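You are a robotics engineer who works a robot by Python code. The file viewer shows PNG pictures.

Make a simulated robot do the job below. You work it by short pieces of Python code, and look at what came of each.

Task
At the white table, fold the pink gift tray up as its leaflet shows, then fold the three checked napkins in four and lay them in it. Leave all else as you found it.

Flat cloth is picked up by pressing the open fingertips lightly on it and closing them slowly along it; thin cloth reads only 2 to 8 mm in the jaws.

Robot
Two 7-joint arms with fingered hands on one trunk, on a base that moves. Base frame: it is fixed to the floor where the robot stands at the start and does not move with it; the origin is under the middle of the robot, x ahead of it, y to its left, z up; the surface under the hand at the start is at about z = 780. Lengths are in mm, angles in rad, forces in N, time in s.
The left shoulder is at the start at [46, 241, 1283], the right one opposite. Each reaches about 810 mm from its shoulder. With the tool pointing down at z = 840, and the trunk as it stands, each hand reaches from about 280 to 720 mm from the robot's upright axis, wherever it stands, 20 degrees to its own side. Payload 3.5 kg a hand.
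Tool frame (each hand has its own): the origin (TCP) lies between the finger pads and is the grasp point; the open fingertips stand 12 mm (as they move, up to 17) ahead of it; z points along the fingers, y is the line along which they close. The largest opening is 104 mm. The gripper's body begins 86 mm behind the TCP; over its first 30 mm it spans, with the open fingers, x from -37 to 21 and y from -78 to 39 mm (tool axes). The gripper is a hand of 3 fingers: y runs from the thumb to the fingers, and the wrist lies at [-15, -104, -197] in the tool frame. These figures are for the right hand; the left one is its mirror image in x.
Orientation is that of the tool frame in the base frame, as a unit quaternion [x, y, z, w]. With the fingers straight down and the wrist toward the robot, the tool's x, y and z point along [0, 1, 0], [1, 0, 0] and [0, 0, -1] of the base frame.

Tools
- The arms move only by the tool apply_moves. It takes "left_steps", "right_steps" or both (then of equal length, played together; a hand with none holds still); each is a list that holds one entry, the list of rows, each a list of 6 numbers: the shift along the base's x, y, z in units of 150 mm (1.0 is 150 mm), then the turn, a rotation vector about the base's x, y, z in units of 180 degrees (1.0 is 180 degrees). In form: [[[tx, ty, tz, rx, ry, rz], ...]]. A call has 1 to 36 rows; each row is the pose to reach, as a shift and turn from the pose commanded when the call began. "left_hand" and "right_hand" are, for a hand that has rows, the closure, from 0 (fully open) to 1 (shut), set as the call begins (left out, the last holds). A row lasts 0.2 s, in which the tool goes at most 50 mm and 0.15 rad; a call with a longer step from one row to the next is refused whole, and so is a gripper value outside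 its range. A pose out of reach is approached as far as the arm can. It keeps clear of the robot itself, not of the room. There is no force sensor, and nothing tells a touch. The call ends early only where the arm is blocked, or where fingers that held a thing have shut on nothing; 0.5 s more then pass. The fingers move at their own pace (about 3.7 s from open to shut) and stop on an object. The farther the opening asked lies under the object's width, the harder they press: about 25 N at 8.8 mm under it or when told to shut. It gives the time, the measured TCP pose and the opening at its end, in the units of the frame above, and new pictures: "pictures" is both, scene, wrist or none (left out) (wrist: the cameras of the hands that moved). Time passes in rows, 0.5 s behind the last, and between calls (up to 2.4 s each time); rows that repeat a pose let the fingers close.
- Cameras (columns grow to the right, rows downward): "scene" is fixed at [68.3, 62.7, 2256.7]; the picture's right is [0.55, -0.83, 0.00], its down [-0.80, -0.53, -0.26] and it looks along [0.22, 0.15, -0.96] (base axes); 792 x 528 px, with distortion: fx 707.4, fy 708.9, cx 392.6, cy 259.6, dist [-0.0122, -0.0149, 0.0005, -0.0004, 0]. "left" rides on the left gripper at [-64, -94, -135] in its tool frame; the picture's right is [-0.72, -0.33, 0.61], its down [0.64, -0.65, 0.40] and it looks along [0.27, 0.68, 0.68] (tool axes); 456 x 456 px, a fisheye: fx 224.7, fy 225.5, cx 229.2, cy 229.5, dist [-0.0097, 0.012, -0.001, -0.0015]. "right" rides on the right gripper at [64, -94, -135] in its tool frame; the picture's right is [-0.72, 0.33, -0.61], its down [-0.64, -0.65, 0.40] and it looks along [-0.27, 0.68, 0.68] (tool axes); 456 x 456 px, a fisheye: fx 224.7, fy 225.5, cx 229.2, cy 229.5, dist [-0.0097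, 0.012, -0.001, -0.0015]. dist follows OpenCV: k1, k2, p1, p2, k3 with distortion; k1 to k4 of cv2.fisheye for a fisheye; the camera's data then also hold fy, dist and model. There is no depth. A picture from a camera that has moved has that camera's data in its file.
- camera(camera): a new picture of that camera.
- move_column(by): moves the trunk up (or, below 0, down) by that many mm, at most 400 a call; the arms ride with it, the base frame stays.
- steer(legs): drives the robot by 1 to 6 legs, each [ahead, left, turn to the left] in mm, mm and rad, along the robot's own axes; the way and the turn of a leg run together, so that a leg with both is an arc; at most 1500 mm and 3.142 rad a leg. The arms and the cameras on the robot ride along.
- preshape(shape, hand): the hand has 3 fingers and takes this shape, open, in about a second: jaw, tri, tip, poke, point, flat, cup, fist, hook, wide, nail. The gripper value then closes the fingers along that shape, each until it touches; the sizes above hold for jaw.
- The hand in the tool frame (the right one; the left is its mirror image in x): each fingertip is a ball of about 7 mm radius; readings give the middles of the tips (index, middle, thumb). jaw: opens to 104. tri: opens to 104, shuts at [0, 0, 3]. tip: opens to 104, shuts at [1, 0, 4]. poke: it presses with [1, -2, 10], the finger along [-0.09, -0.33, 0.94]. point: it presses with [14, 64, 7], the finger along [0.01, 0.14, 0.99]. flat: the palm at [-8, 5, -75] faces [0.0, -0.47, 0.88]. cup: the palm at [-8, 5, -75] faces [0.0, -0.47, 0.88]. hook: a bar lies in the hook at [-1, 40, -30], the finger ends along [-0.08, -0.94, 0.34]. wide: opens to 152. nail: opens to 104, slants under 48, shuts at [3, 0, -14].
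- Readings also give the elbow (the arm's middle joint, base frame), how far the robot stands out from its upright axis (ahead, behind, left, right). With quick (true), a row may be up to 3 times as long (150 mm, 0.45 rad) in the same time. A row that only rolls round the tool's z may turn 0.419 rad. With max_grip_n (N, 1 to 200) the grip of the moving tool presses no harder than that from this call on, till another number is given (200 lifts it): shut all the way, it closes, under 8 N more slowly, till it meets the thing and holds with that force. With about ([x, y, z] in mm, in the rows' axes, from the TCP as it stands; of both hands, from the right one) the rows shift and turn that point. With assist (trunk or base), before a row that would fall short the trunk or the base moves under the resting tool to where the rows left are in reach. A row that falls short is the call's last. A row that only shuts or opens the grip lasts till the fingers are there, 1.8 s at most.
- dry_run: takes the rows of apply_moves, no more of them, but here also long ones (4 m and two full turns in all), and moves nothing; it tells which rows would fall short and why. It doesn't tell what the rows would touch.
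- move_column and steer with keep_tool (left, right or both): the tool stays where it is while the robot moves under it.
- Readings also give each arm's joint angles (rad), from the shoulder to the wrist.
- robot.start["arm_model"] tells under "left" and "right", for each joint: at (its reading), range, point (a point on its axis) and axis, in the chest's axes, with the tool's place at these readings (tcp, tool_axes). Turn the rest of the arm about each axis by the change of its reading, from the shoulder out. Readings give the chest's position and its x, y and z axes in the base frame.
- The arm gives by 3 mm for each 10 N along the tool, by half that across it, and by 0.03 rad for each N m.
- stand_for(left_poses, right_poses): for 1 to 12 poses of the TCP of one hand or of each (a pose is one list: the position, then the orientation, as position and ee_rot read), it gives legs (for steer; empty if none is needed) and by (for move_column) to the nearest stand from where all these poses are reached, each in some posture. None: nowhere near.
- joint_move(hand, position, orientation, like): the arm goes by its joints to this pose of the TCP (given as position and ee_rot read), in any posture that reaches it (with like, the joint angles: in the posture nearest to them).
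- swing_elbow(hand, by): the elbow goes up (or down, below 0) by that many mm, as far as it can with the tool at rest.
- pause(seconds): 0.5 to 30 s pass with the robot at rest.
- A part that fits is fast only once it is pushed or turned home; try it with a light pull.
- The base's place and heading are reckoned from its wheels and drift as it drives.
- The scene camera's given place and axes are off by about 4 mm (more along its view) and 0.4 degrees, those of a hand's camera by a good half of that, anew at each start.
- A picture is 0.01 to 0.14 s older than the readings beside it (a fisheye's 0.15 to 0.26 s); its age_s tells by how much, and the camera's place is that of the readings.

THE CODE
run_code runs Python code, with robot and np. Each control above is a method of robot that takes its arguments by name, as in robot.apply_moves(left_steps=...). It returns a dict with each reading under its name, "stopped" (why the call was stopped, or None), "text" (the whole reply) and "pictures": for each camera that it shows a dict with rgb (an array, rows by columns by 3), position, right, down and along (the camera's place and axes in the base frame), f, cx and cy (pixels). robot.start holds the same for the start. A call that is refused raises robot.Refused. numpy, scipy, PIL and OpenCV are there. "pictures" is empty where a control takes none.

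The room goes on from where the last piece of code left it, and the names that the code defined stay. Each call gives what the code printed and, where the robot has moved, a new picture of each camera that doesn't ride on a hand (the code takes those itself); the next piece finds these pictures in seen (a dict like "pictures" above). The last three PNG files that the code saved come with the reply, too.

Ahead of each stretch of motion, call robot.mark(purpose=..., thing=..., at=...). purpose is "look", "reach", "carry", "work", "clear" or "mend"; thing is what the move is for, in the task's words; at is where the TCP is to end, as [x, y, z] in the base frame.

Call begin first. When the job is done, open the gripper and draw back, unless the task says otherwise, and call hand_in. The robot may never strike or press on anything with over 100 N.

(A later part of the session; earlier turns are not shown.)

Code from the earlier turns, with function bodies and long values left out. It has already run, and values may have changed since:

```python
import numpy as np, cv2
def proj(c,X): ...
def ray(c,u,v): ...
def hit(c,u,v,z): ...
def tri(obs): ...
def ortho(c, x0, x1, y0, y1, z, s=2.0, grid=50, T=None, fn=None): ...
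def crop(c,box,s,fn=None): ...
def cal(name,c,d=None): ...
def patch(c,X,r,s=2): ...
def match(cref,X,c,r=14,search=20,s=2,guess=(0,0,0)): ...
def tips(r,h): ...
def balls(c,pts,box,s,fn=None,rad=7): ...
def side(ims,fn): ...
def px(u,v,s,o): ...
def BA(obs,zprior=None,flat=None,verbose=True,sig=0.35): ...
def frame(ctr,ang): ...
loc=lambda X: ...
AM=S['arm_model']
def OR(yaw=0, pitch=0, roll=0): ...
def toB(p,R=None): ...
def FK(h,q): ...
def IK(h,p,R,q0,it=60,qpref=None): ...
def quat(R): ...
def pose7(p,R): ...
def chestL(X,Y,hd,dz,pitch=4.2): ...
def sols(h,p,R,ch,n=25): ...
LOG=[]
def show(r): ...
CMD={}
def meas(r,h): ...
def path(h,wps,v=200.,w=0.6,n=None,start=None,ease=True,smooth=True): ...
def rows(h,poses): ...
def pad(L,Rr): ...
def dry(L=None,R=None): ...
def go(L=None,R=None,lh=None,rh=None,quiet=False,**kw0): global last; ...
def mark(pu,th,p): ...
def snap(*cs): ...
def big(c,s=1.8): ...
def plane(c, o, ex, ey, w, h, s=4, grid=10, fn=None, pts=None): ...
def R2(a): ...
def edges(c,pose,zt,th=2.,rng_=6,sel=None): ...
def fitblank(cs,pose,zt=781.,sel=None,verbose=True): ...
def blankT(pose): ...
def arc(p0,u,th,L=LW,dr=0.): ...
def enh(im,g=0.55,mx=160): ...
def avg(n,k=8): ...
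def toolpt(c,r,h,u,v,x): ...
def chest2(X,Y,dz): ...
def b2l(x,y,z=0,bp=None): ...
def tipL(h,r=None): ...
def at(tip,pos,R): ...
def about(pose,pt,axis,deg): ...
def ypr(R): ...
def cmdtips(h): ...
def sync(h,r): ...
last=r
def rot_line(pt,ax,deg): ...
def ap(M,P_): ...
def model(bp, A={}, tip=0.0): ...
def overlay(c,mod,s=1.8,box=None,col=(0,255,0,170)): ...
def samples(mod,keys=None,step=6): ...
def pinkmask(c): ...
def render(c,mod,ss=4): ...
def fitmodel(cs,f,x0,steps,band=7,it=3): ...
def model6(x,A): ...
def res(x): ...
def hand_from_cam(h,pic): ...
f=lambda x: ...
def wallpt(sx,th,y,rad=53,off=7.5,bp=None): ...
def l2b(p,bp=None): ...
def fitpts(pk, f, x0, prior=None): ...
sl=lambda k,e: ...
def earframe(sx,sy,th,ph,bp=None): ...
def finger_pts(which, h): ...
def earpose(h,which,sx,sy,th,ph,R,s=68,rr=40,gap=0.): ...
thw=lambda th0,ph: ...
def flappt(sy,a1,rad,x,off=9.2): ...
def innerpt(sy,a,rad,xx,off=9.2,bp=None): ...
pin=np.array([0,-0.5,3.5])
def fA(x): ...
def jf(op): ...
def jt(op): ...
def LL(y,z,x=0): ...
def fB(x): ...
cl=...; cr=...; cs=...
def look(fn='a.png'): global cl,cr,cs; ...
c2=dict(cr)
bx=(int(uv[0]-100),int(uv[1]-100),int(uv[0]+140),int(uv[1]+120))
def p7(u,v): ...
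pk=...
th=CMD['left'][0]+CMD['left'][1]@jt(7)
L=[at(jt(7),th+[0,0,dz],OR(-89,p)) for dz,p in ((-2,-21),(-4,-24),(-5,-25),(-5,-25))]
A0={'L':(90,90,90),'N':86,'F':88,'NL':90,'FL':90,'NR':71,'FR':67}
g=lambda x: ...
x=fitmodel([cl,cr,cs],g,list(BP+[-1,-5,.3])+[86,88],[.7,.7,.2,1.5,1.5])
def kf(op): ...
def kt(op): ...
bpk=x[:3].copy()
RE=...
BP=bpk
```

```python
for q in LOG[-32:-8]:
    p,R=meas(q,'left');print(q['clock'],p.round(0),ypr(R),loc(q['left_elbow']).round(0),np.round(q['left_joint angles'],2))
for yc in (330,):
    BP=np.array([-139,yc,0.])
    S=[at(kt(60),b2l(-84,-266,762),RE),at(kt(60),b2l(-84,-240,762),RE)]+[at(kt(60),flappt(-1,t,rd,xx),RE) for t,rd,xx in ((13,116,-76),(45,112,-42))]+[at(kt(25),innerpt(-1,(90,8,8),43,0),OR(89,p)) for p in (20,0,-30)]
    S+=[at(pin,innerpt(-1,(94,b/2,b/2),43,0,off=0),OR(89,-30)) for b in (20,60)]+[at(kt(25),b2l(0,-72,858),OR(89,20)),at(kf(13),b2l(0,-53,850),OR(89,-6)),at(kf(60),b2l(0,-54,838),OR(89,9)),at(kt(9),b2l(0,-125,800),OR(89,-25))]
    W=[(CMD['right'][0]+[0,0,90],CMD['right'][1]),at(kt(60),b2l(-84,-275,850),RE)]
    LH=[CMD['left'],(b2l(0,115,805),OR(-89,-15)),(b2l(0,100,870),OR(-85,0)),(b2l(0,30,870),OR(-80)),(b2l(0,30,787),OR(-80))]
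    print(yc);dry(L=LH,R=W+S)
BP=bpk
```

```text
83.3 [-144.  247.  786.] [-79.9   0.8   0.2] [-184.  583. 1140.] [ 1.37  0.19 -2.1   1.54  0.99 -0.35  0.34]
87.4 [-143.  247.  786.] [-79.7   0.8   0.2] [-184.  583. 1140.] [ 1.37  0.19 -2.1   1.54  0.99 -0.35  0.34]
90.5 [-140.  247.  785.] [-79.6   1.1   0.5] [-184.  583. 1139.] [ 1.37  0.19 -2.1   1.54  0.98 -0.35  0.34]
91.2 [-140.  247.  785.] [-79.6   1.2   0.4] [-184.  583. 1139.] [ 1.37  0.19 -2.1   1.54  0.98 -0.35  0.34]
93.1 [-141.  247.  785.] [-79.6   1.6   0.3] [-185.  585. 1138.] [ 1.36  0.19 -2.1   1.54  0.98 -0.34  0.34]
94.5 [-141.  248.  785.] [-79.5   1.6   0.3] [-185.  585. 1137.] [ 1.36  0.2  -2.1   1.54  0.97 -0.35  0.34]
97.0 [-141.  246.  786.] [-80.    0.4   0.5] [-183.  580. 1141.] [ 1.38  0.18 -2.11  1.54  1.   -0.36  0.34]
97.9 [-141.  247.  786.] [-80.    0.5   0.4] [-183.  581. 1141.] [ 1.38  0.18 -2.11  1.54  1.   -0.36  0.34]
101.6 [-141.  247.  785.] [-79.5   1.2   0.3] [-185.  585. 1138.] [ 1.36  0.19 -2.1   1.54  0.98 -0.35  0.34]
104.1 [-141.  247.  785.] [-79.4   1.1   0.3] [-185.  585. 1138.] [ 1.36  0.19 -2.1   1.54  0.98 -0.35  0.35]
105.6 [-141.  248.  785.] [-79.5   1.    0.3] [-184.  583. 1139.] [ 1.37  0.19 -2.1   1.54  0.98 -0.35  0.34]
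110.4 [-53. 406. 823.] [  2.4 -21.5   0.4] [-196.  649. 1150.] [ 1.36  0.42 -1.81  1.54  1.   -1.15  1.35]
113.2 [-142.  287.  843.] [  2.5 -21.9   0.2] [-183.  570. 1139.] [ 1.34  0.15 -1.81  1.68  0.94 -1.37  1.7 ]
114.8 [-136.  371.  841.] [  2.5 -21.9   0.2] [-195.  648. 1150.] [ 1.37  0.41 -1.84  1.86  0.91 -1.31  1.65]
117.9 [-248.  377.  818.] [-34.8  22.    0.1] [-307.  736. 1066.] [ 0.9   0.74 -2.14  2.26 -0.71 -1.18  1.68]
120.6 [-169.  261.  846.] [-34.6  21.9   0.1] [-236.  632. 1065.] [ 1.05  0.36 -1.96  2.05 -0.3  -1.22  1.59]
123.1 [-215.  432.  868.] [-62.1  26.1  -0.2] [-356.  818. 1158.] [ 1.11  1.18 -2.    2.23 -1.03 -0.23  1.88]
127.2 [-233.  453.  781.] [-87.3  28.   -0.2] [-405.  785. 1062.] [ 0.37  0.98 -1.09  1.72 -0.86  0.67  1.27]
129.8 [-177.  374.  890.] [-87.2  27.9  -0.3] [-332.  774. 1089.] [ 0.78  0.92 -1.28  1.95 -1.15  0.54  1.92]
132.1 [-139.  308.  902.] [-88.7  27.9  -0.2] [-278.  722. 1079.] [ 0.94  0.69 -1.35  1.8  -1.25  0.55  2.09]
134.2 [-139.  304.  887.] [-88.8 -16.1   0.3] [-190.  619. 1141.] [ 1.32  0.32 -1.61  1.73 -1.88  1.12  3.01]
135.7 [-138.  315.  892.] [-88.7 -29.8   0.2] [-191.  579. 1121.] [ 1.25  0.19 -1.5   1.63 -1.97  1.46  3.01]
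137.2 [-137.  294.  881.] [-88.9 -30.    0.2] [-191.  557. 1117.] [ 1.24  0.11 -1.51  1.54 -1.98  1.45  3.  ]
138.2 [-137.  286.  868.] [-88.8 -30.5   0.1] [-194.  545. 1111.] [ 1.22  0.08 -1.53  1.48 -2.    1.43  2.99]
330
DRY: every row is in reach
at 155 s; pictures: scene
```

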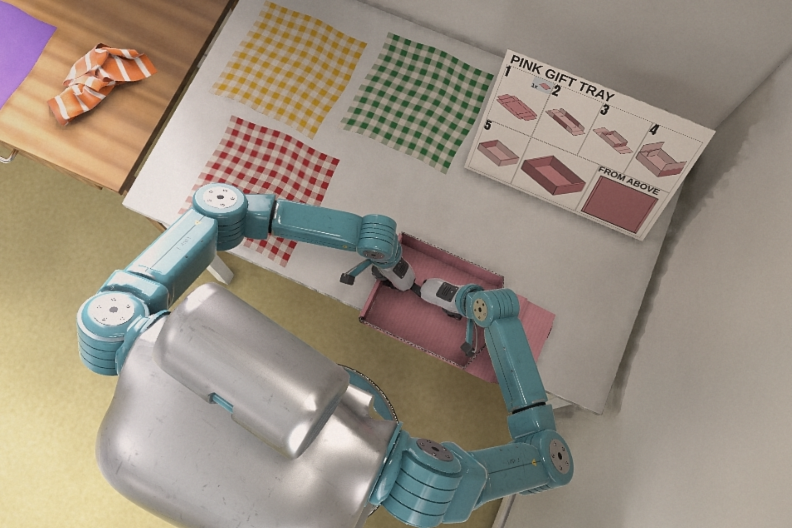

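```python
def seqR():
    S=[at(kt(60),b2l(-84,-266,762),RE),at(kt(60),b2l(-84,-240,762),RE)]+[at(kt(60),flappt(-1,t,rd,xx),RE) for t,rd,xx in ((13,116,-76),(45,112,-42))]+[at(kt(25),innerpt(-1,(90,8,8),43,0),OR(89,p)) for p in (20,0,-30)]
    S+=[at(pin,innerpt(-1,(94,b/2,b/2),43,0,off=0),OR(89,-30)) for b in (20,60)]+[at(kt(25),b2l(0,-72,858),OR(89,20)),at(kf(13),b2l(0,-53,850),OR(89,-6)),at(kf(60),b2l(0,-54,838),OR(89,9)),at(kt(9),b2l(0,-125,800),OR(89,-25))]
    return S
for yc in (172,220,262):
    BP=np.array([-139,yc,0.])
    W=[(CMD['right'][0]+[0,0,90],CMD['right'][1]),at(kt(60),b2l(-84,-275,850),RE)]
    LH=[CMD['left'],(b2l(0,115,805),OR(-89,-15)),(b2l(0,100,870),OR(-85,0)),(b2l(0,30,870),OR(-80)),(b2l(0,30,787),OR(-80))]
    print(yc);dry(L=LH,R=W+seqR())
BP=bpk
print(np.array(AM['right']['range']).round(2).tolist())
```

```text
172
DRY: every row is in reach
220
DRY: every row is in reach
262
DRY: every row is in reach
[[-1.15, 2.97], [-0.4, 2.57], [-2.57, 2.57], [0.03, 2.51], [-2.86, 2.86], [-2.01, 2.01], [-3.0, 3.0]]
at 155 s; pictures: scene
```

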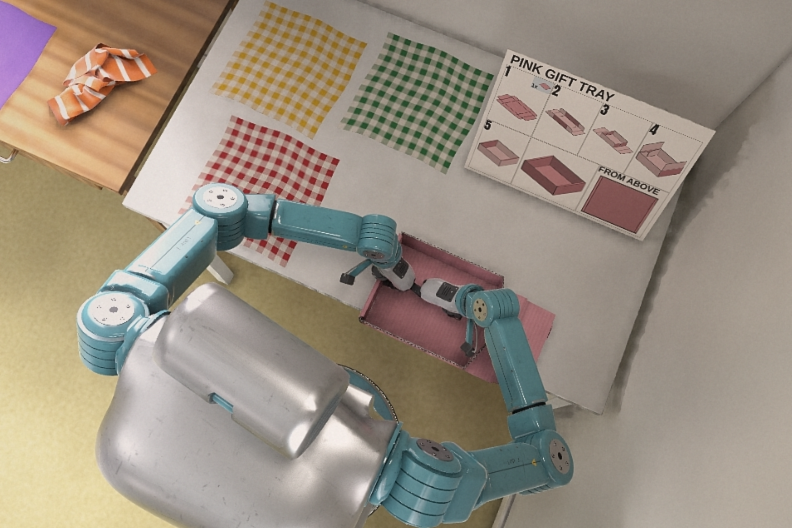

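```python
R=path('right',[(CMD['right'][0]+[0,-5,50],OR(83,2)),(CMD['right'][0]+[0,-20,95],OR(85,8))],v=140)
L=path('left',[(CMD['left'][0]+[0,-2,5.5],CMD['left'][1])],n=2)
if dry(L,R):
    mark('clear','pink gift tray',R[-1][0])
    r=go(L,R)
    mark('carry','pink gift tray, away from the wall',CMD['left'][0]+[-4,130,0])
    before={h:meas(r,h) for h in ('left','right')}
    r=robot.steer(legs=[[-4,130,0]]);last=r
    print(r['stopped'],r['robot x, y, heading'])
    for h in ('left','right'):
        m=meas(r,h);dR=m[1]@before[h][1].T
        CMD[h]=(m[0]+dR@(CMD[h][0]-before[h][0]),dR@CMD[h][1])
    show(r);print(cmdtips('left')[0].round(1),cmdtips('right')[0].round(1))
    look()
```

```text
DRY: every row is in reach
L p [-133.8  287.2  801.9] ypr [-89.4 -23.8  -0. ] gap 15.7 jaw elbow [-216.  560. 1075.] q [ 1.07  0.12 -1.53  1.4  -2.09  1.23  2.86]
    off [ 1.5 -1.7  1. ] tips [[-139.8, 278.0, 795.3], [-122.6, 276.4, 795.3], [-134.5, 296.1, 804.7]]
R p [-133.2  142.9  881.3] ypr [84.9  8.  -0.6] gap 59.8 nail elbow [-361. -148. 1059.] q [ 0.48  0.86 -0.66  1.91  1.5  -1.11 -0.92]
    off [2.8 1.2 6.3] tips [[-131.9, 179.3, 891.3], [-125.7, 131.7, 928.1], [-137.3, 104.6, 882.8]]
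t 156.9 stopped None chest [-485.  309. 1246.] pitch 5.6 base [-31.0, 233.0, 0.146]
None [-49.8, 364.3, 0.153]
L p [-139.4  417.   802.3] ypr [-89.6 -23.9  -0.2] gap 14.4 jaw elbow [-222.  691. 1075.] q [ 1.07  0.12 -1.52  1.4  -2.08  1.22  2.86]
    off [ 1.5 -1.7  1. ] tips [[-145.0, 407.7, 794.2], [-128.3, 406.1, 795.7], [-139.4, 425.9, 804.5]]
R p [-139.2  273.2  880.7] ypr [84.8  7.9 -0.4] gap 59.8 nail elbow [-367.  -17. 1059.] q [ 0.48  0.86 -0.66  1.91  1.5  -1.11 -0.92]
    off [2.8 1.2 6.3] tips [[-137.7, 309.6, 890.6], [-131.6, 262.1, 927.5], [-143.3, 234.9, 882.3]]
t 158.6 stopped None chest [-491.  439. 1246.] pitch 5.6 base [-49.8, 364.3, 0.153]
[[-146.4  408.4  795. ]
 [-129.4  407.   795. ]
 [-139.8  426.6  805. ]] [[-137.1  310.1  892. ]
 [-131.6  262.9  928. ]
 [-142.5  236.1  883. ]]
at 159 s; pictures: scene, a.png
```

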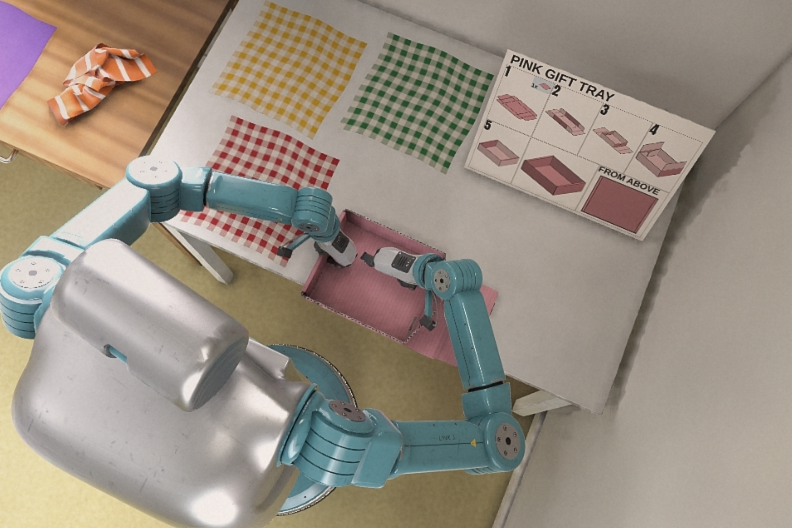

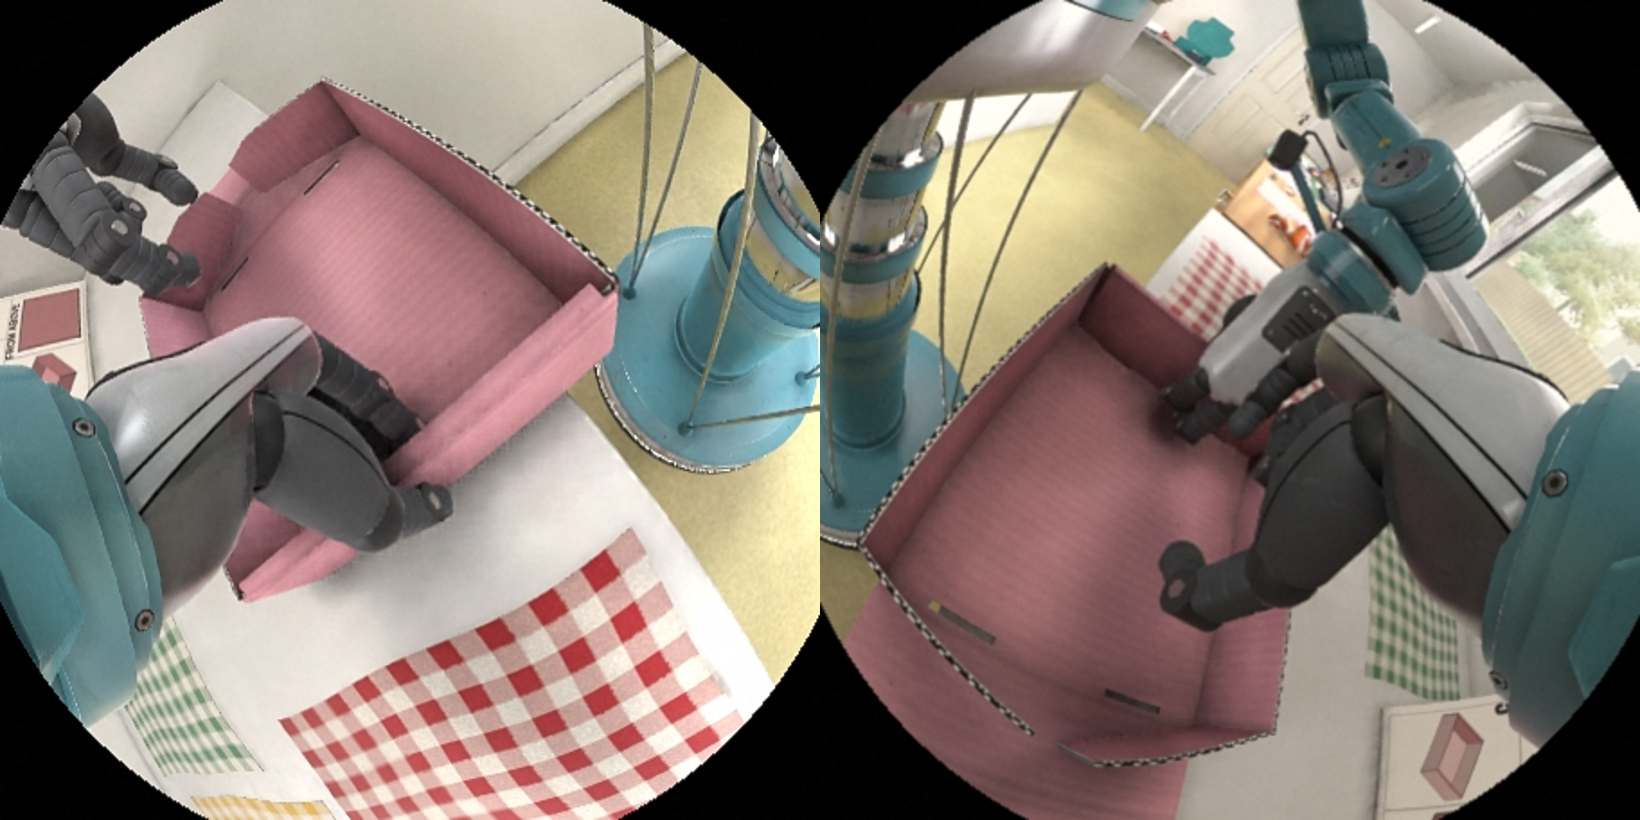

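```python
sync('right',r);sync('left',r)
BP=BP+[-5.5,130,0]
p0,R0=CMD['left']
L=[(p0,R0),(p0+[0,-1,3],OR(-89,-20)),(p0+[0,-2,9],OR(-89,-14))]
R=path('right',[(CMD['right'][0]+[-15,-60,8],OR(87,16))],n=3)
if dry(L,R):
    mark('clear','pink gift tray, left end',L[-1][0])
    r=go(L,R,lh=1-60/104);print(r['left_fingertips'])
    r=robot.preshape(shape='jaw',hand='right');last=r;show(r)
    look()
    A0={'L':(90,90,90),'N':86,'F':88,'NL':90,'FL':90,'NR':71,'FR':67}
    g=lambda x:model(x[:3],dict(A0,N=x[3],F=x[4],NR=x[5],FR=x[6]))
    x=fitmodel([cl,cr],g,list(BP)+[86,88,71,67],[.7,.7,.2,1.5,1.5,2,2]);print(x.round(1))
    side([overlay(c,g(x)) for c in (cl,cr)],'b.png');overlay(cs,g(x),4.5,(280,180,530,400)).save('c.png')
```

```text
sync right [2.8 2.2 6.4] [84.8  7.9 -0.4] [84.9  7.9  0.1]
sync left [ 0.8 -0.9  0.3] [-89.6 -23.9  -0.2] [-89.2 -25.   -0.2]
DRY: every row is in reach
L p [-139.9  415.4  811.2] ypr [-88.9 -14.    0.2] gap 58.0 jaw elbow [-231.  725. 1068.] q [ 1.03  0.24 -1.46  1.52 -2.07  1.1   2.83]
    off [ 0.3 -0.4  0.6] tips [[-145.7, 381.2, 798.3], [-127.8, 380.6, 798.1], [-141.1, 453.8, 817.8]]
R p [-154.2  213.8  889.1] ypr [87.2 15.8 -0. ] gap 59.8 nail elbow [-404.  -47. 1082.] q [ 0.32  1.   -0.49  1.82  1.85 -1.12 -1.28]
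    off [-0.  -0.4  0.3] tips [[-154.3, 248.6, 903.9], [-146.2, 196.7, 933.9], [-156.7, 175.6, 885.4]]
t 160.2 stopped None chest [-491.  440. 1246.] pitch 5.6 base [-49.8, 364.8, 0.153]
[[-6.5, 36.2, 4.2], [11.4, 37.2, 4.2], [-0.5, -38.9, 2.9]]
L p [-140.1  415.3  811. ] ypr [-88.9 -14.1   0.1] gap 58.0 jaw elbow [-231.  725. 1067.] q [ 1.03  0.24 -1.46  1.52 -2.07  1.1   2.83]
    off [ 0.1 -0.5  0.4] tips [[-145.9, 381.1, 798.1], [-128.0, 380.5, 797.9], [-141.3, 453.8, 817.6]]
R p [-154.2  213.9  889. ] ypr [87.2 15.8 -0. ] gap 92.5 jaw elbow [-404.  -47. 1082.] q [ 0.32  1.   -0.49  1.82  1.85 -1.12 -1.28]
    off [-0.  -0.3  0.2] tips [[-156.9, 270.4, 901.8], [-141.3, 264.3, 898.1], [-158.0, 158.3, 870.5]]
t 161.1 stopped None chest [-491.  440. 1246.] pitch 5.6 base [-49.8, 364.8, 0.153]
[-1.437e+02  3.008e+02  3.000e-01  8.650e+01  8.680e+01  6.850e+01
  6.080e+01]
at 161 s; pictures: scene, a.png, b.png, c.png
```

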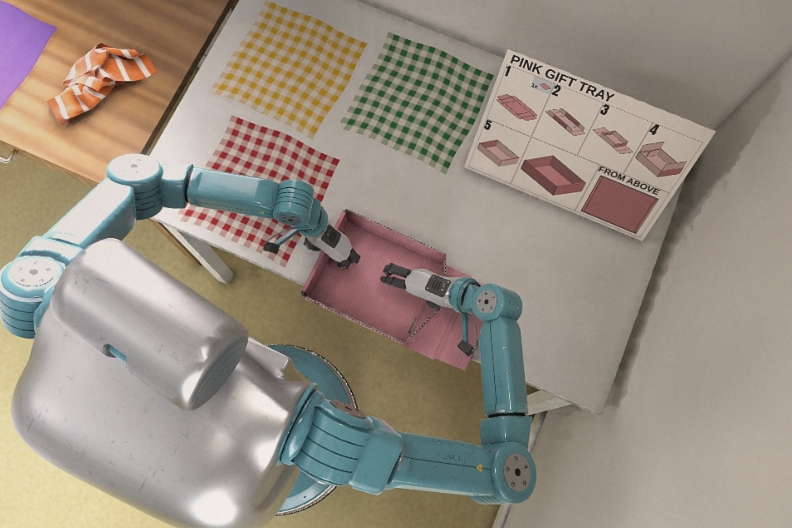

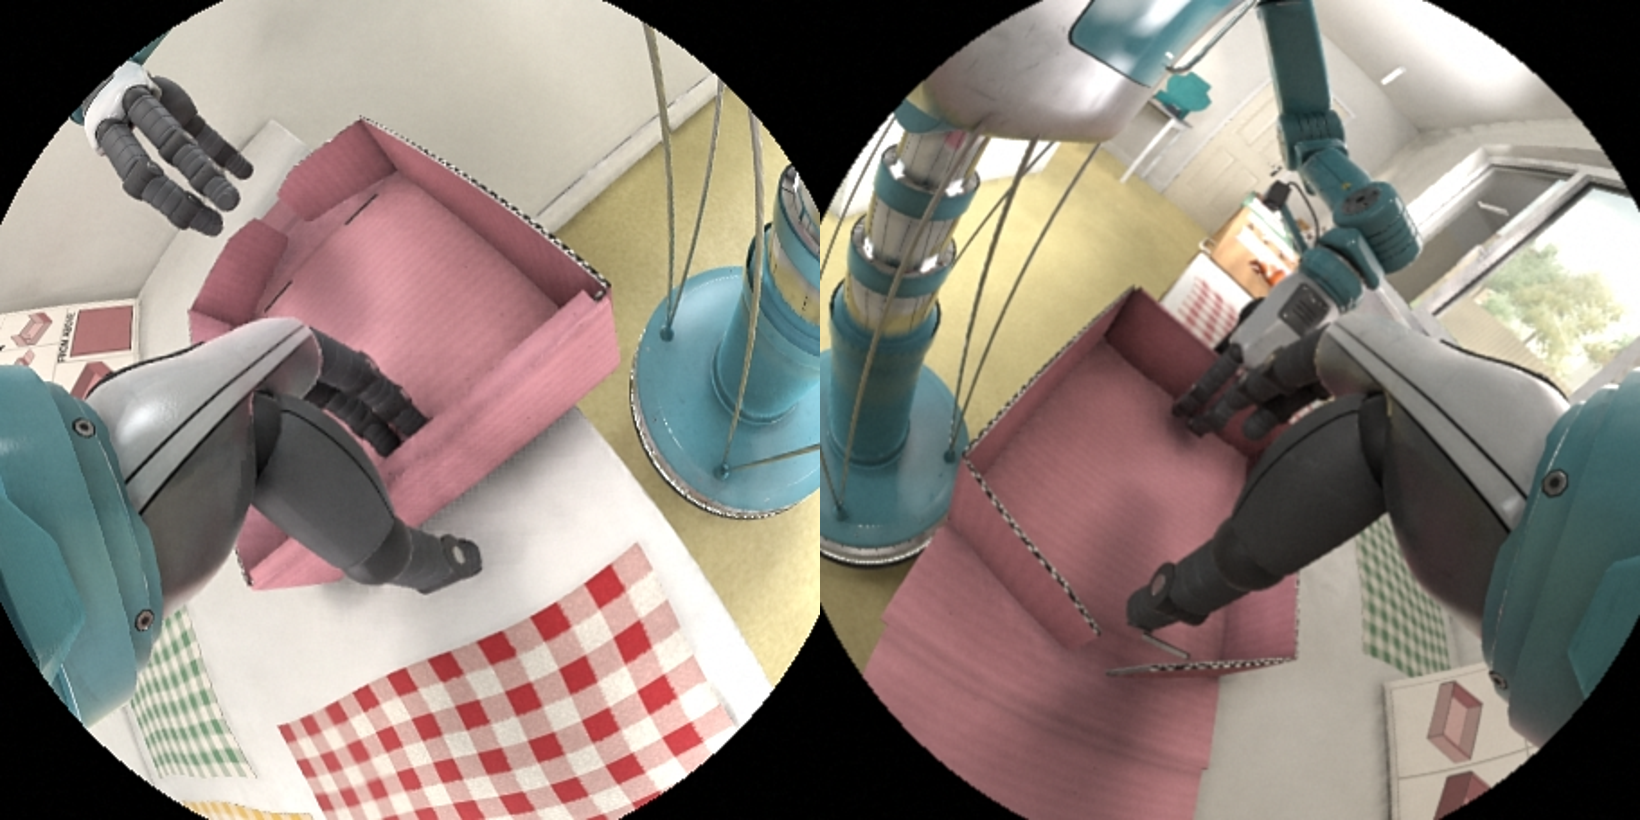

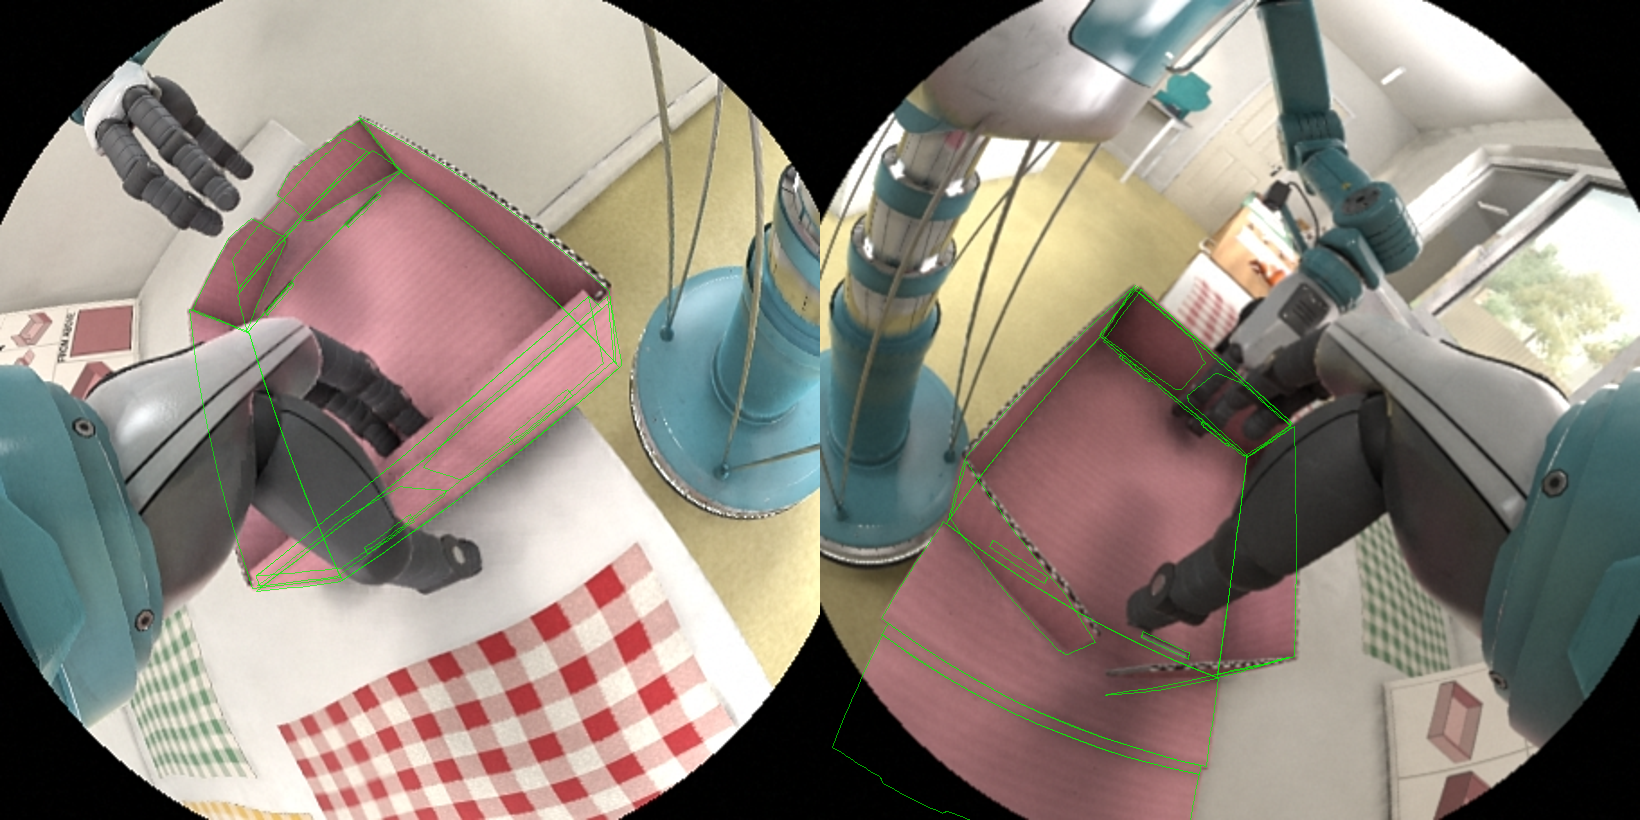

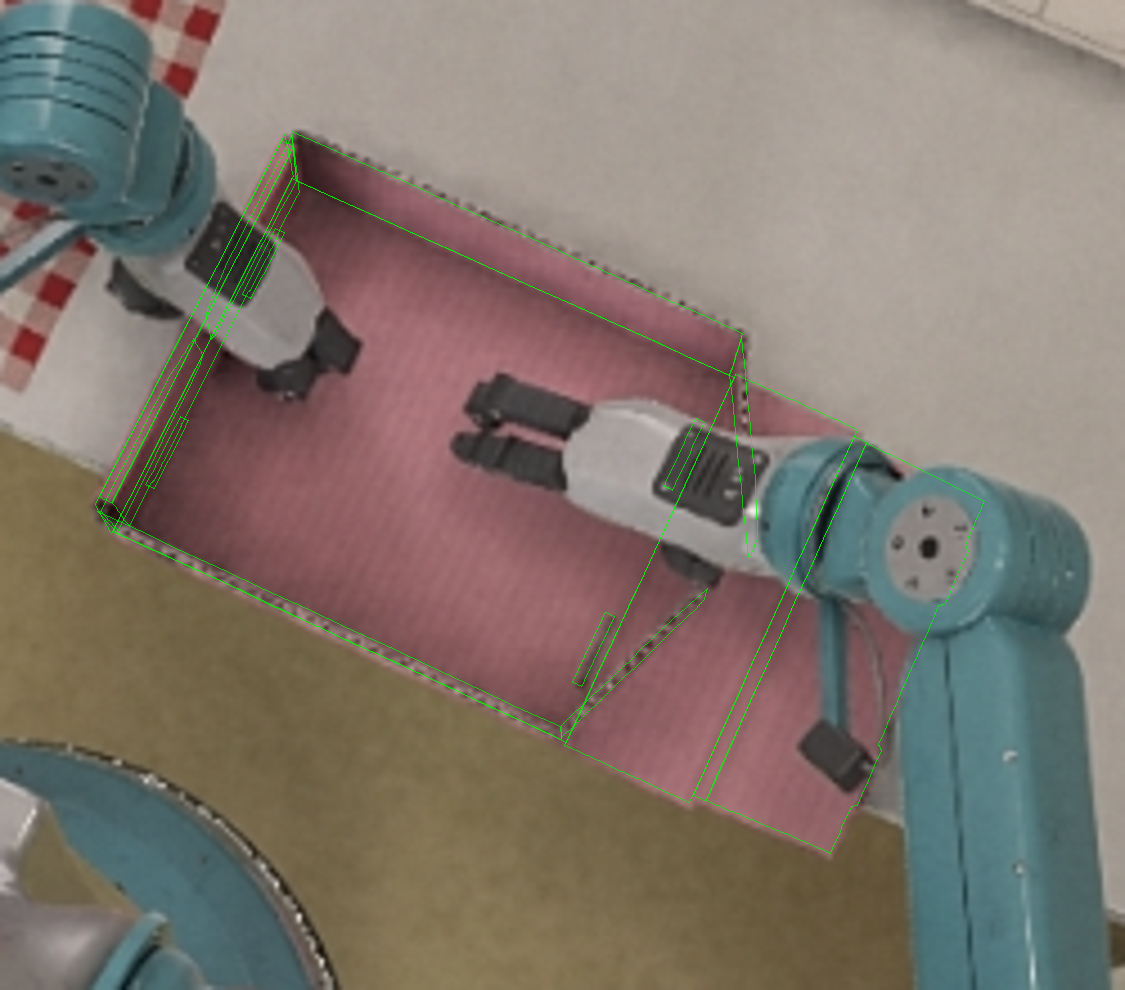

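```python
BP=x[:3].copy()
RE=OR(89.5,28)
R=path('right',[at(kt(80),b2l(-60,-240,850),OR(89,24)),at(kt(60),b2l(-82,-275,812),RE),at(kt(60),b2l(-82,-271,770),RE),at(kt(60),b2l(-82,-266,762),RE)],v=110,w=.35)
L=path('left',[(b2l(2,110,850),OR(-87,-12)),(b2l(1,80,866),OR(-84,-7)),(b2l(0,42,845),OR(-81,-2)),(b2l(0,30,803),OR(-80)),(b2l(0,30,787),OR(-80))],v=95,n=len(R))
print(len(L),len(R));print([l2b(p+Q@jt(60)).round(0).tolist() for p,Q in L])
if dry(L,R):
    mark('reach','pink gift tray, right end wall',R[-1][0])
    r=go(L,R,rh=1-60/104)
    look()
    side([overlay(c,g(x)) for c in (cl,cr)],'b.png')
    print([l2b(q).round(1) for q in loc(tips(r,'right'))])
```

```text
12 12
[[3.0, 152.0, 826.0], [2.0, 151.0, 843.0], [0.0, 147.0, 855.0], [-1.0, 136.0, 864.0], [-2.0, 119.0, 868.0], [-4.0, 103.0, 863.0], [-5.0, 88.0, 853.0], [-6.0, 78.0, 841.0], [-6.0, 72.0, 826.0], [-6.0, 68.0, 809.0], [-6.0, 67.0, 792.0], [-6.0, 67.0, 784.0]]
DRY: every row is in reach
L p [-143.4  327.8  794.6] ypr [-80.1   0.2  -0.1] gap 62.9 jaw elbow [-261.  686. 1029.] q [ 0.85  0.11 -1.36  1.4  -2.24  0.88  2.9 ]
    off [ 0.5 -2.9  7.6] tips [[-141.6, 287.1, 790.3], [-125.7, 293.1, 790.5], [-150.3, 366.1, 791.5]]
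R p [-224.    65.6  782.6] ypr [89.4 28.1  0. ] gap 59.6 jaw elbow [-430.  -35. 1057.] q [ 0.15  0.93 -0.35  1.04  2.16 -1.56 -2.14]
    off [ 0.4 -0.7  0.2] tips [[-230.0, 99.4, 796.0], [-213.0, 101.1, 796.9], [-223.7, 33.8, 762.1]]
t 164.9 stopped None chest [-491.  440. 1247.] pitch 5.5 base [-49.8, 364.7, 0.153]
[array([ -87.2, -201. ,  796. ]), array([ -70.1, -199.4,  796.9]), array([ -81.1, -266.6,  762.1])]
at 165 s; pictures: scene, a.png, b.png
```

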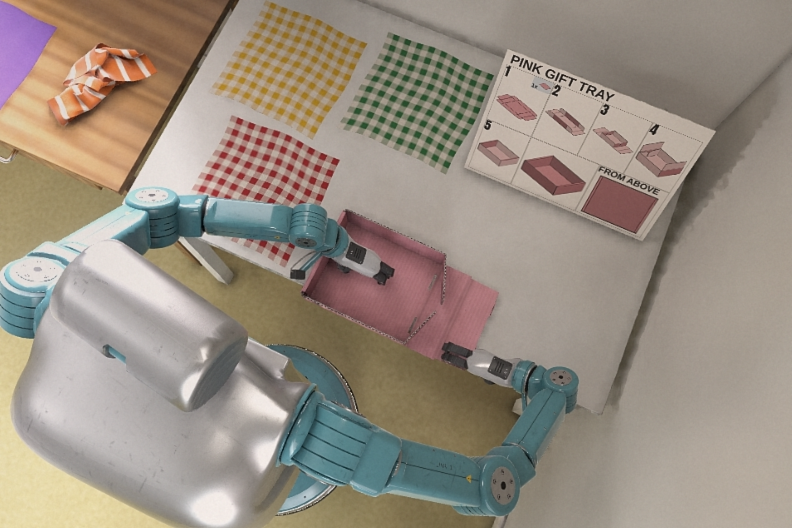

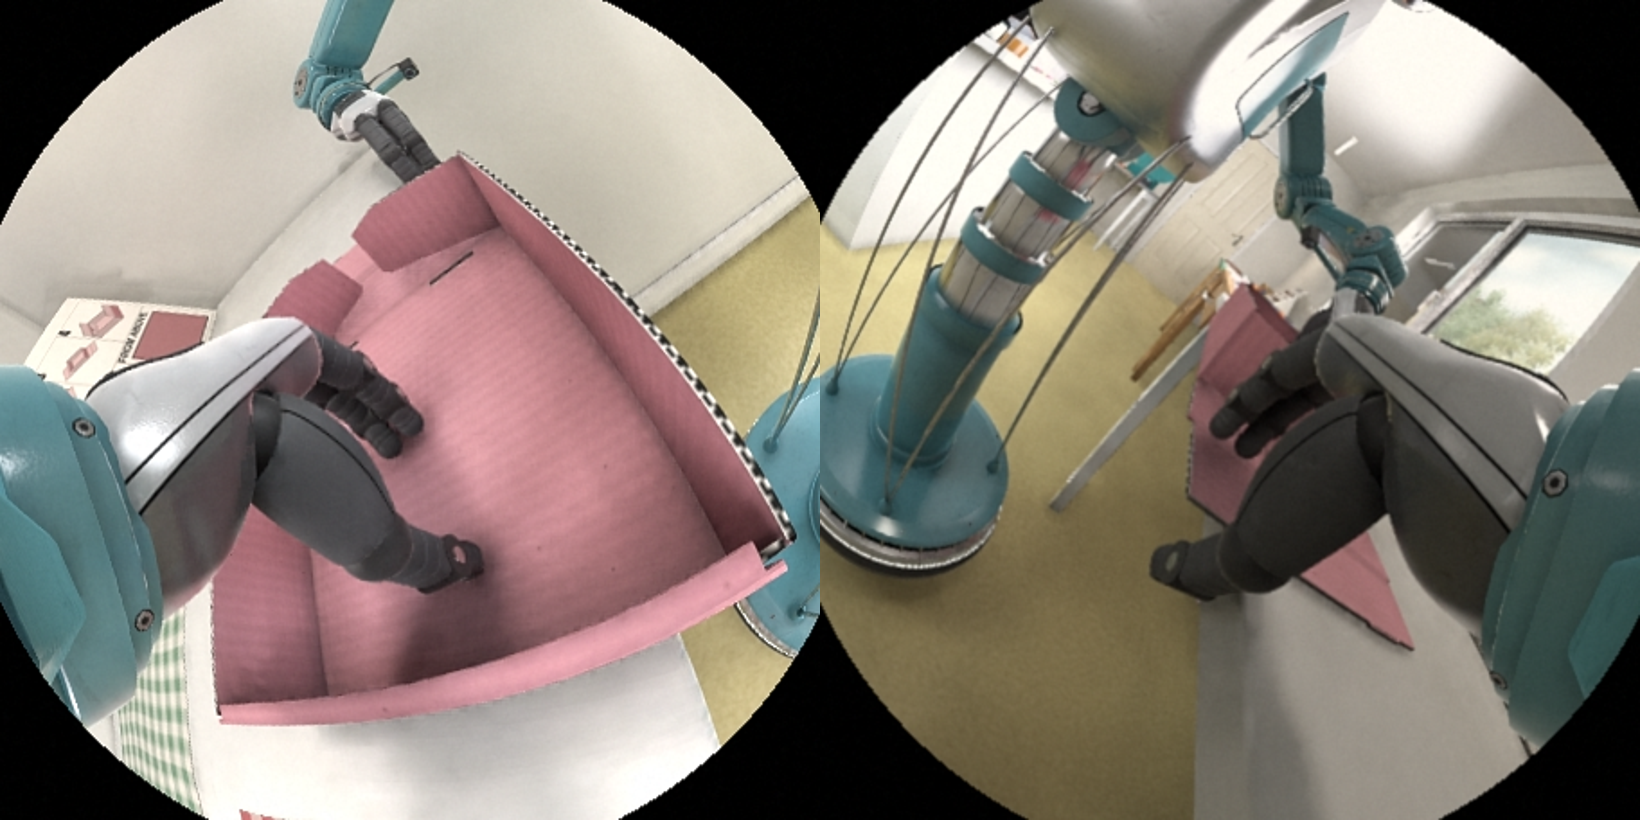

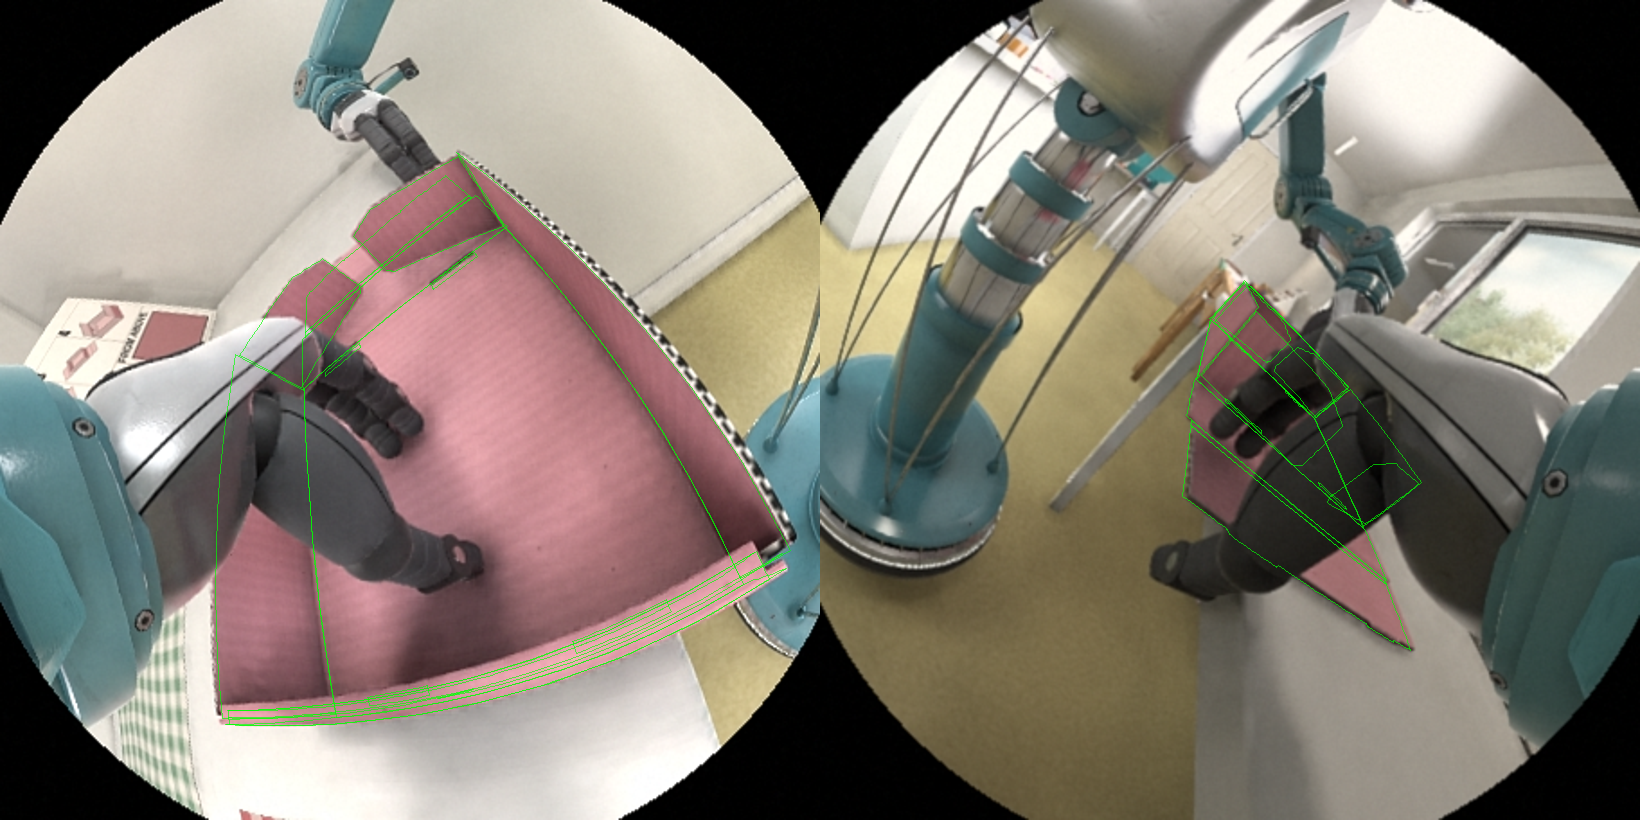

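```python
crop(cs,(390,235,510,375),8,'a.png')
crop(cl,(140,75,300,215),7,'b.png')
x=fitmodel([cl,cr,cs],g,x,[.7,.7,.2,1.5,1.5,2,2]);print(x.round(1).tolist())
side([overlay(cs,g(x),6,(390,235,510,375)),overlay(cl,g(x),6,(140,75,300,215))],'c.png')
```

```text
[-144.7, 301.3, 0.3, 87.1, 84.6, 66.5, 69.3]
at 165 s; pictures: a.png, b.png, c.png
```

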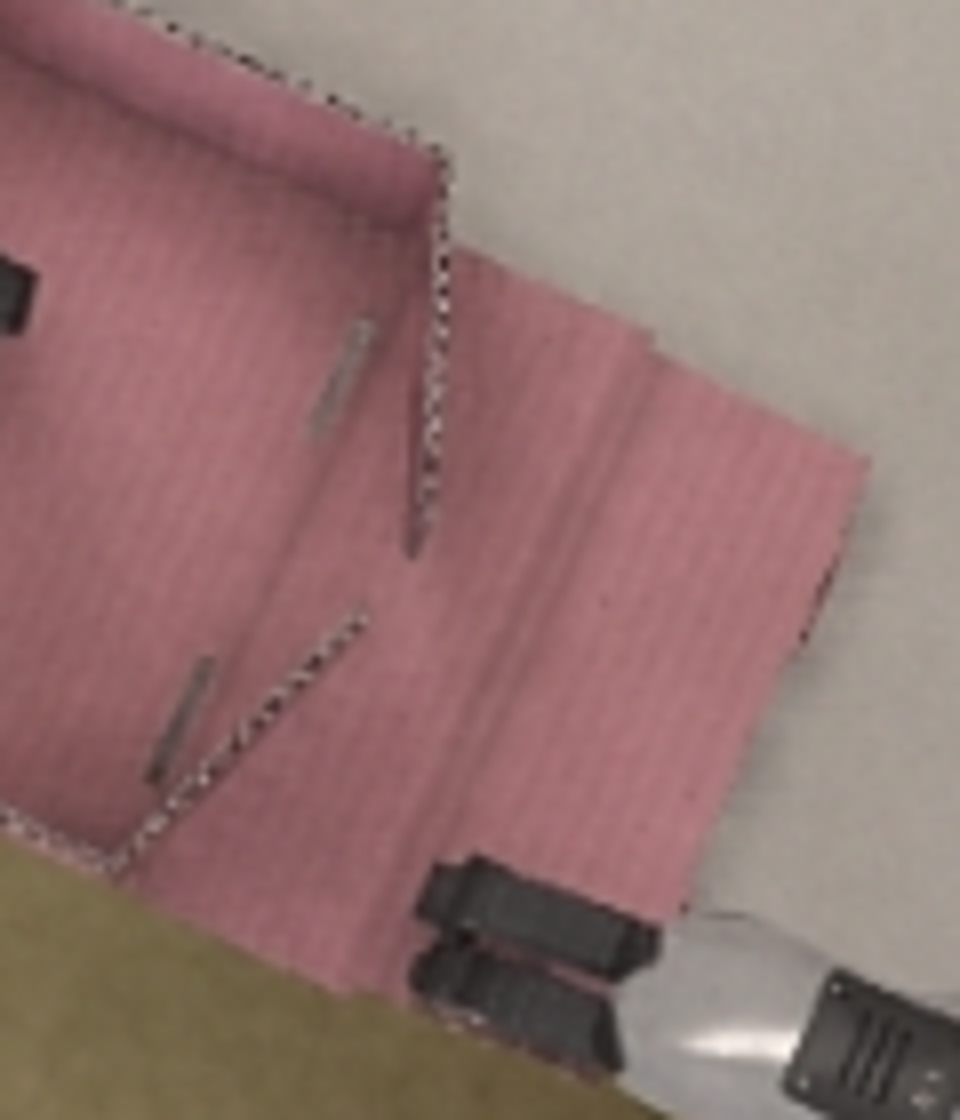

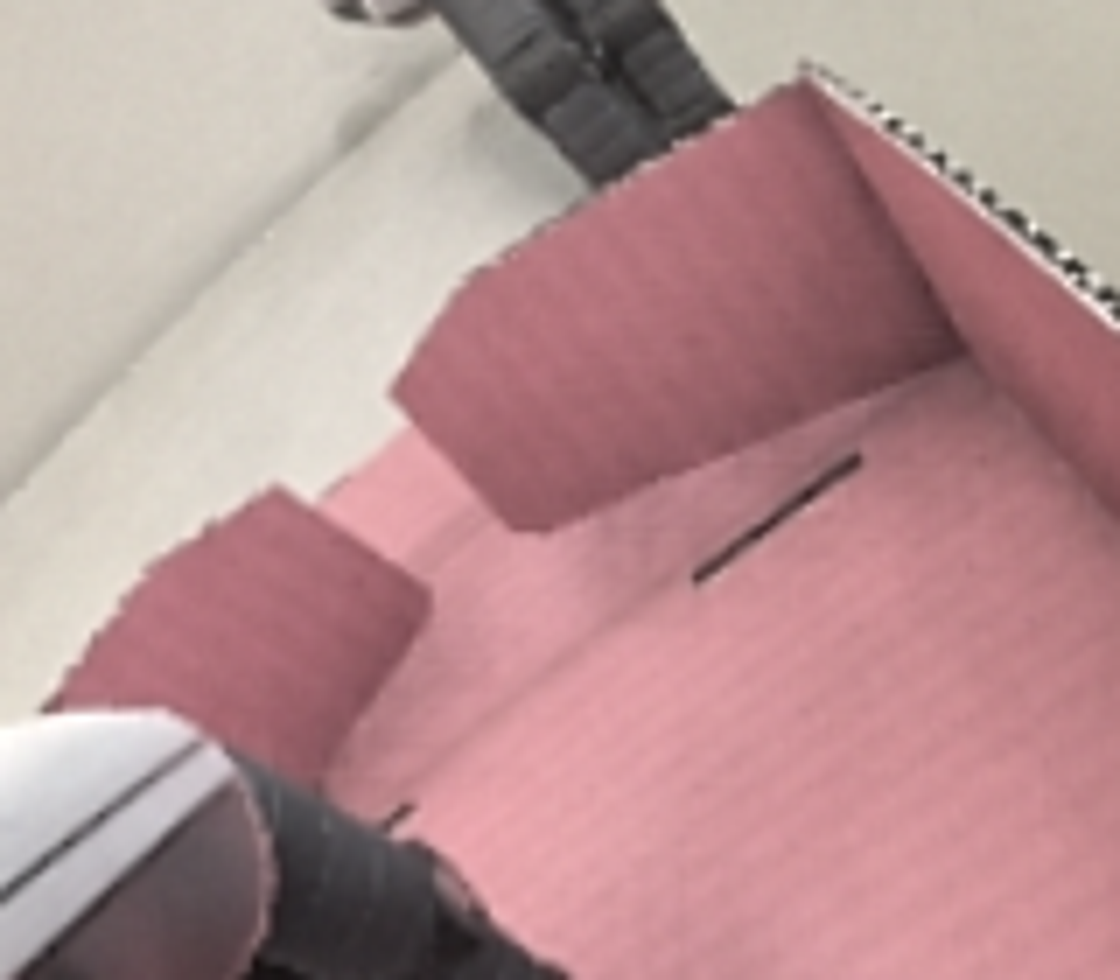

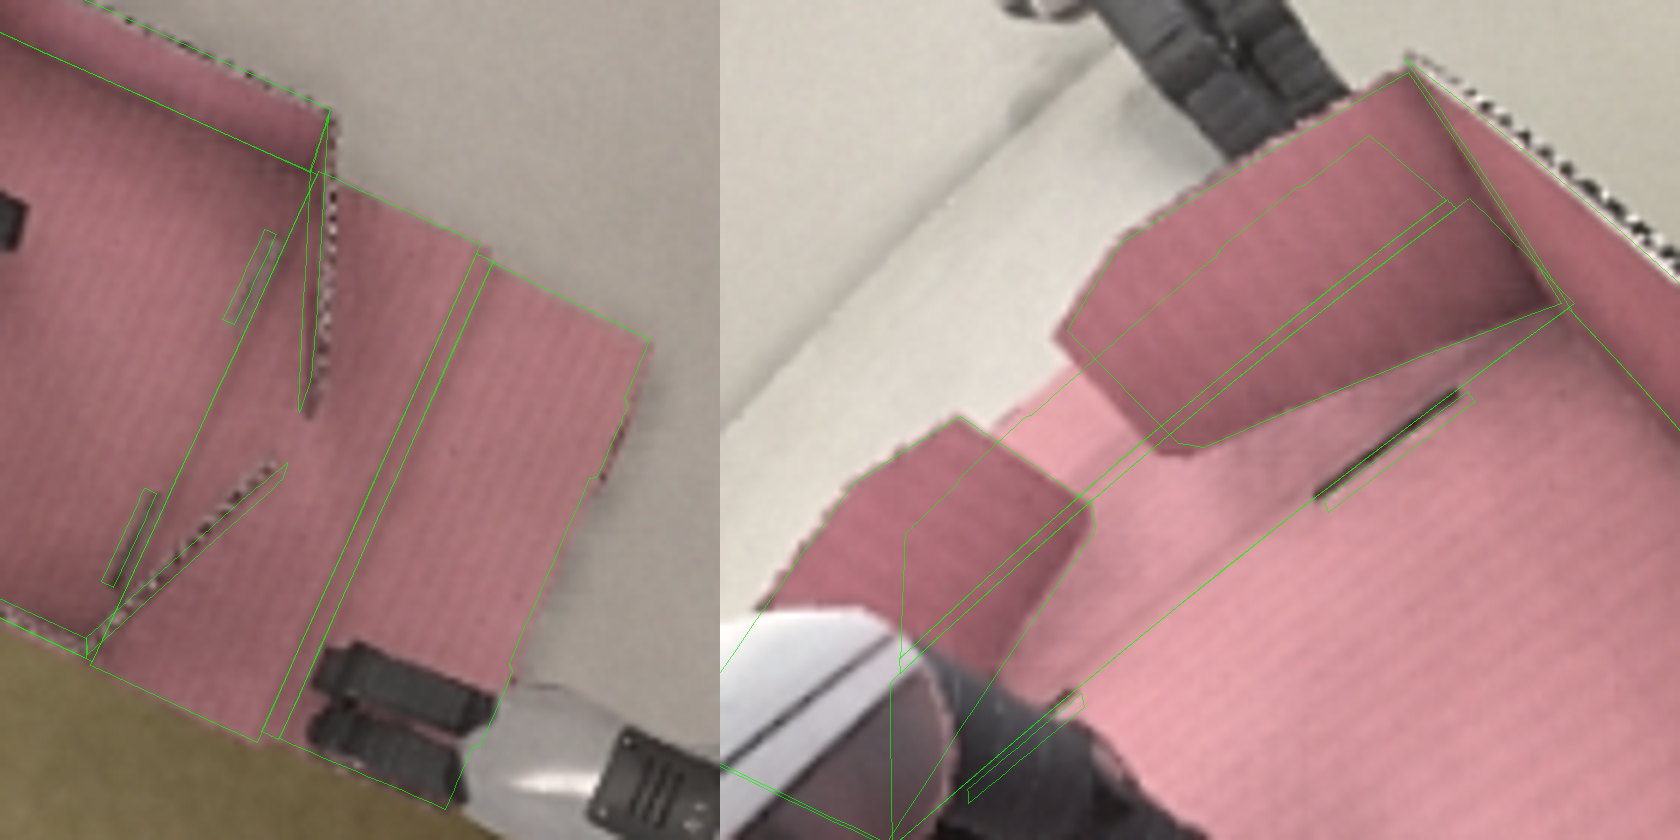

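```python
BP=np.array([-144.3,300.8,0.3])
R1=path('right',[at(kt(60),b2l(-82,-240,762),RE)],v=70)
R2=[at(kt(60),flappt(-1,t,rd,xx),RE) for t,rd,xx in ((-1,120,-82),(4,119,-81),(9,118,-75),(14,117,-65),(19,116,-55),(23,116,-46),(26,116,-40))]
if dry(R=R1+R2):
    mark('work','pink gift tray, right end wall',R2[-1][0])
    r=go(R=R1+R2);print(r['right_fingertips'])
    look()
    g2=lambda x:model(x[:3],dict(A0,N=x[3],F=x[4],NR=x[5],FR=x[6],R=(x[7],x[8]/2,x[8]/2)))
    x2=fitmodel([cl,cr,cs],g2,list(x)+[22,6],[.7,.7,.2,1.5,1.5,2,2,1.5,2]);print(x2.round(1).tolist())
    side([overlay(c,g2(x2)) for c in (cl,cr)],'b.png')
    side([crop(cs,(390,235,510,375),6),overlay(cs,g2(x2),6,(390,235,510,375))],'c.png')
```

```text
DRY: every row is in reach
L p [-142.1  328.8  794.2] ypr [-80.    0.4   0.2] gap 57.3 jaw elbow [-260.  688. 1028.] q [ 0.85  0.11 -1.36  1.4  -2.24  0.87  2.9 ]
    off [ 1.7 -2.   7.2] tips [[-139.9, 293.0, 790.0], [-125.2, 295.2, 791.0], [-147.6, 365.5, 792.0]]
R p [-183.3  104.9  843.5] ypr [89.5 28.2  0.1] gap 59.4 jaw elbow [-426.  -47. 1075.] q [ 0.18  0.99 -0.34  1.31  2.2  -1.45 -1.89]
    off [-0.3 -1.3  0.5] tips [[-189.3, 138.6, 857.0], [-172.3, 140.4, 857.9], [-182.5, 73.3, 823.3]]
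t 167.3 stopped None chest [-491.  440. 1247.] pitch 5.5 base [-49.8, 364.8, 0.153]
[[6.3, 36.0, 4.0], [-10.7, 38.1, 4.1], [-1.1, -37.4, 2.9]]
Traceback (most recent call last):
  File "code103", line 9, in <module>
    x2=fitmodel([cl,cr,cs],g2,list(x)+[22,6],[.7,.7,.2,1.5,1.5,2,2,1.5,2]);print(x2.round(1).tolist())
  File "code40", line 32, in fitmodel
    m=render(c,f(x))>.5;kk=np.ones((2*band+1,)*2,np.uint8);m=m.astype(np.uint8)
               ~^^^
  File "code103", line 8, in <lambda>
    g2=lambda x:model(x[:3],dict(A0,N=x[3],F=x[4],NR=x[5],FR=x[6],R=(x[7],x[8]/2,x[8]/2)))
                ~~~~~^^^^^^^^^^^^^^^^^^^^^^^^^^^^^^^^^^^^^^^^^^^^^^^^^^^^^^^^^^^^^^^^^^^^^
  File "code38", line 7, in model
    M0=np.eye(4);M0[:2,:2]=R2(bp[2]);M0[:3,3]=[bp[0],bp[1],780]
                           ~~^^^^^^^
TypeError: 'list' object is not callable
at 167 s; pictures: scene, a.png
```

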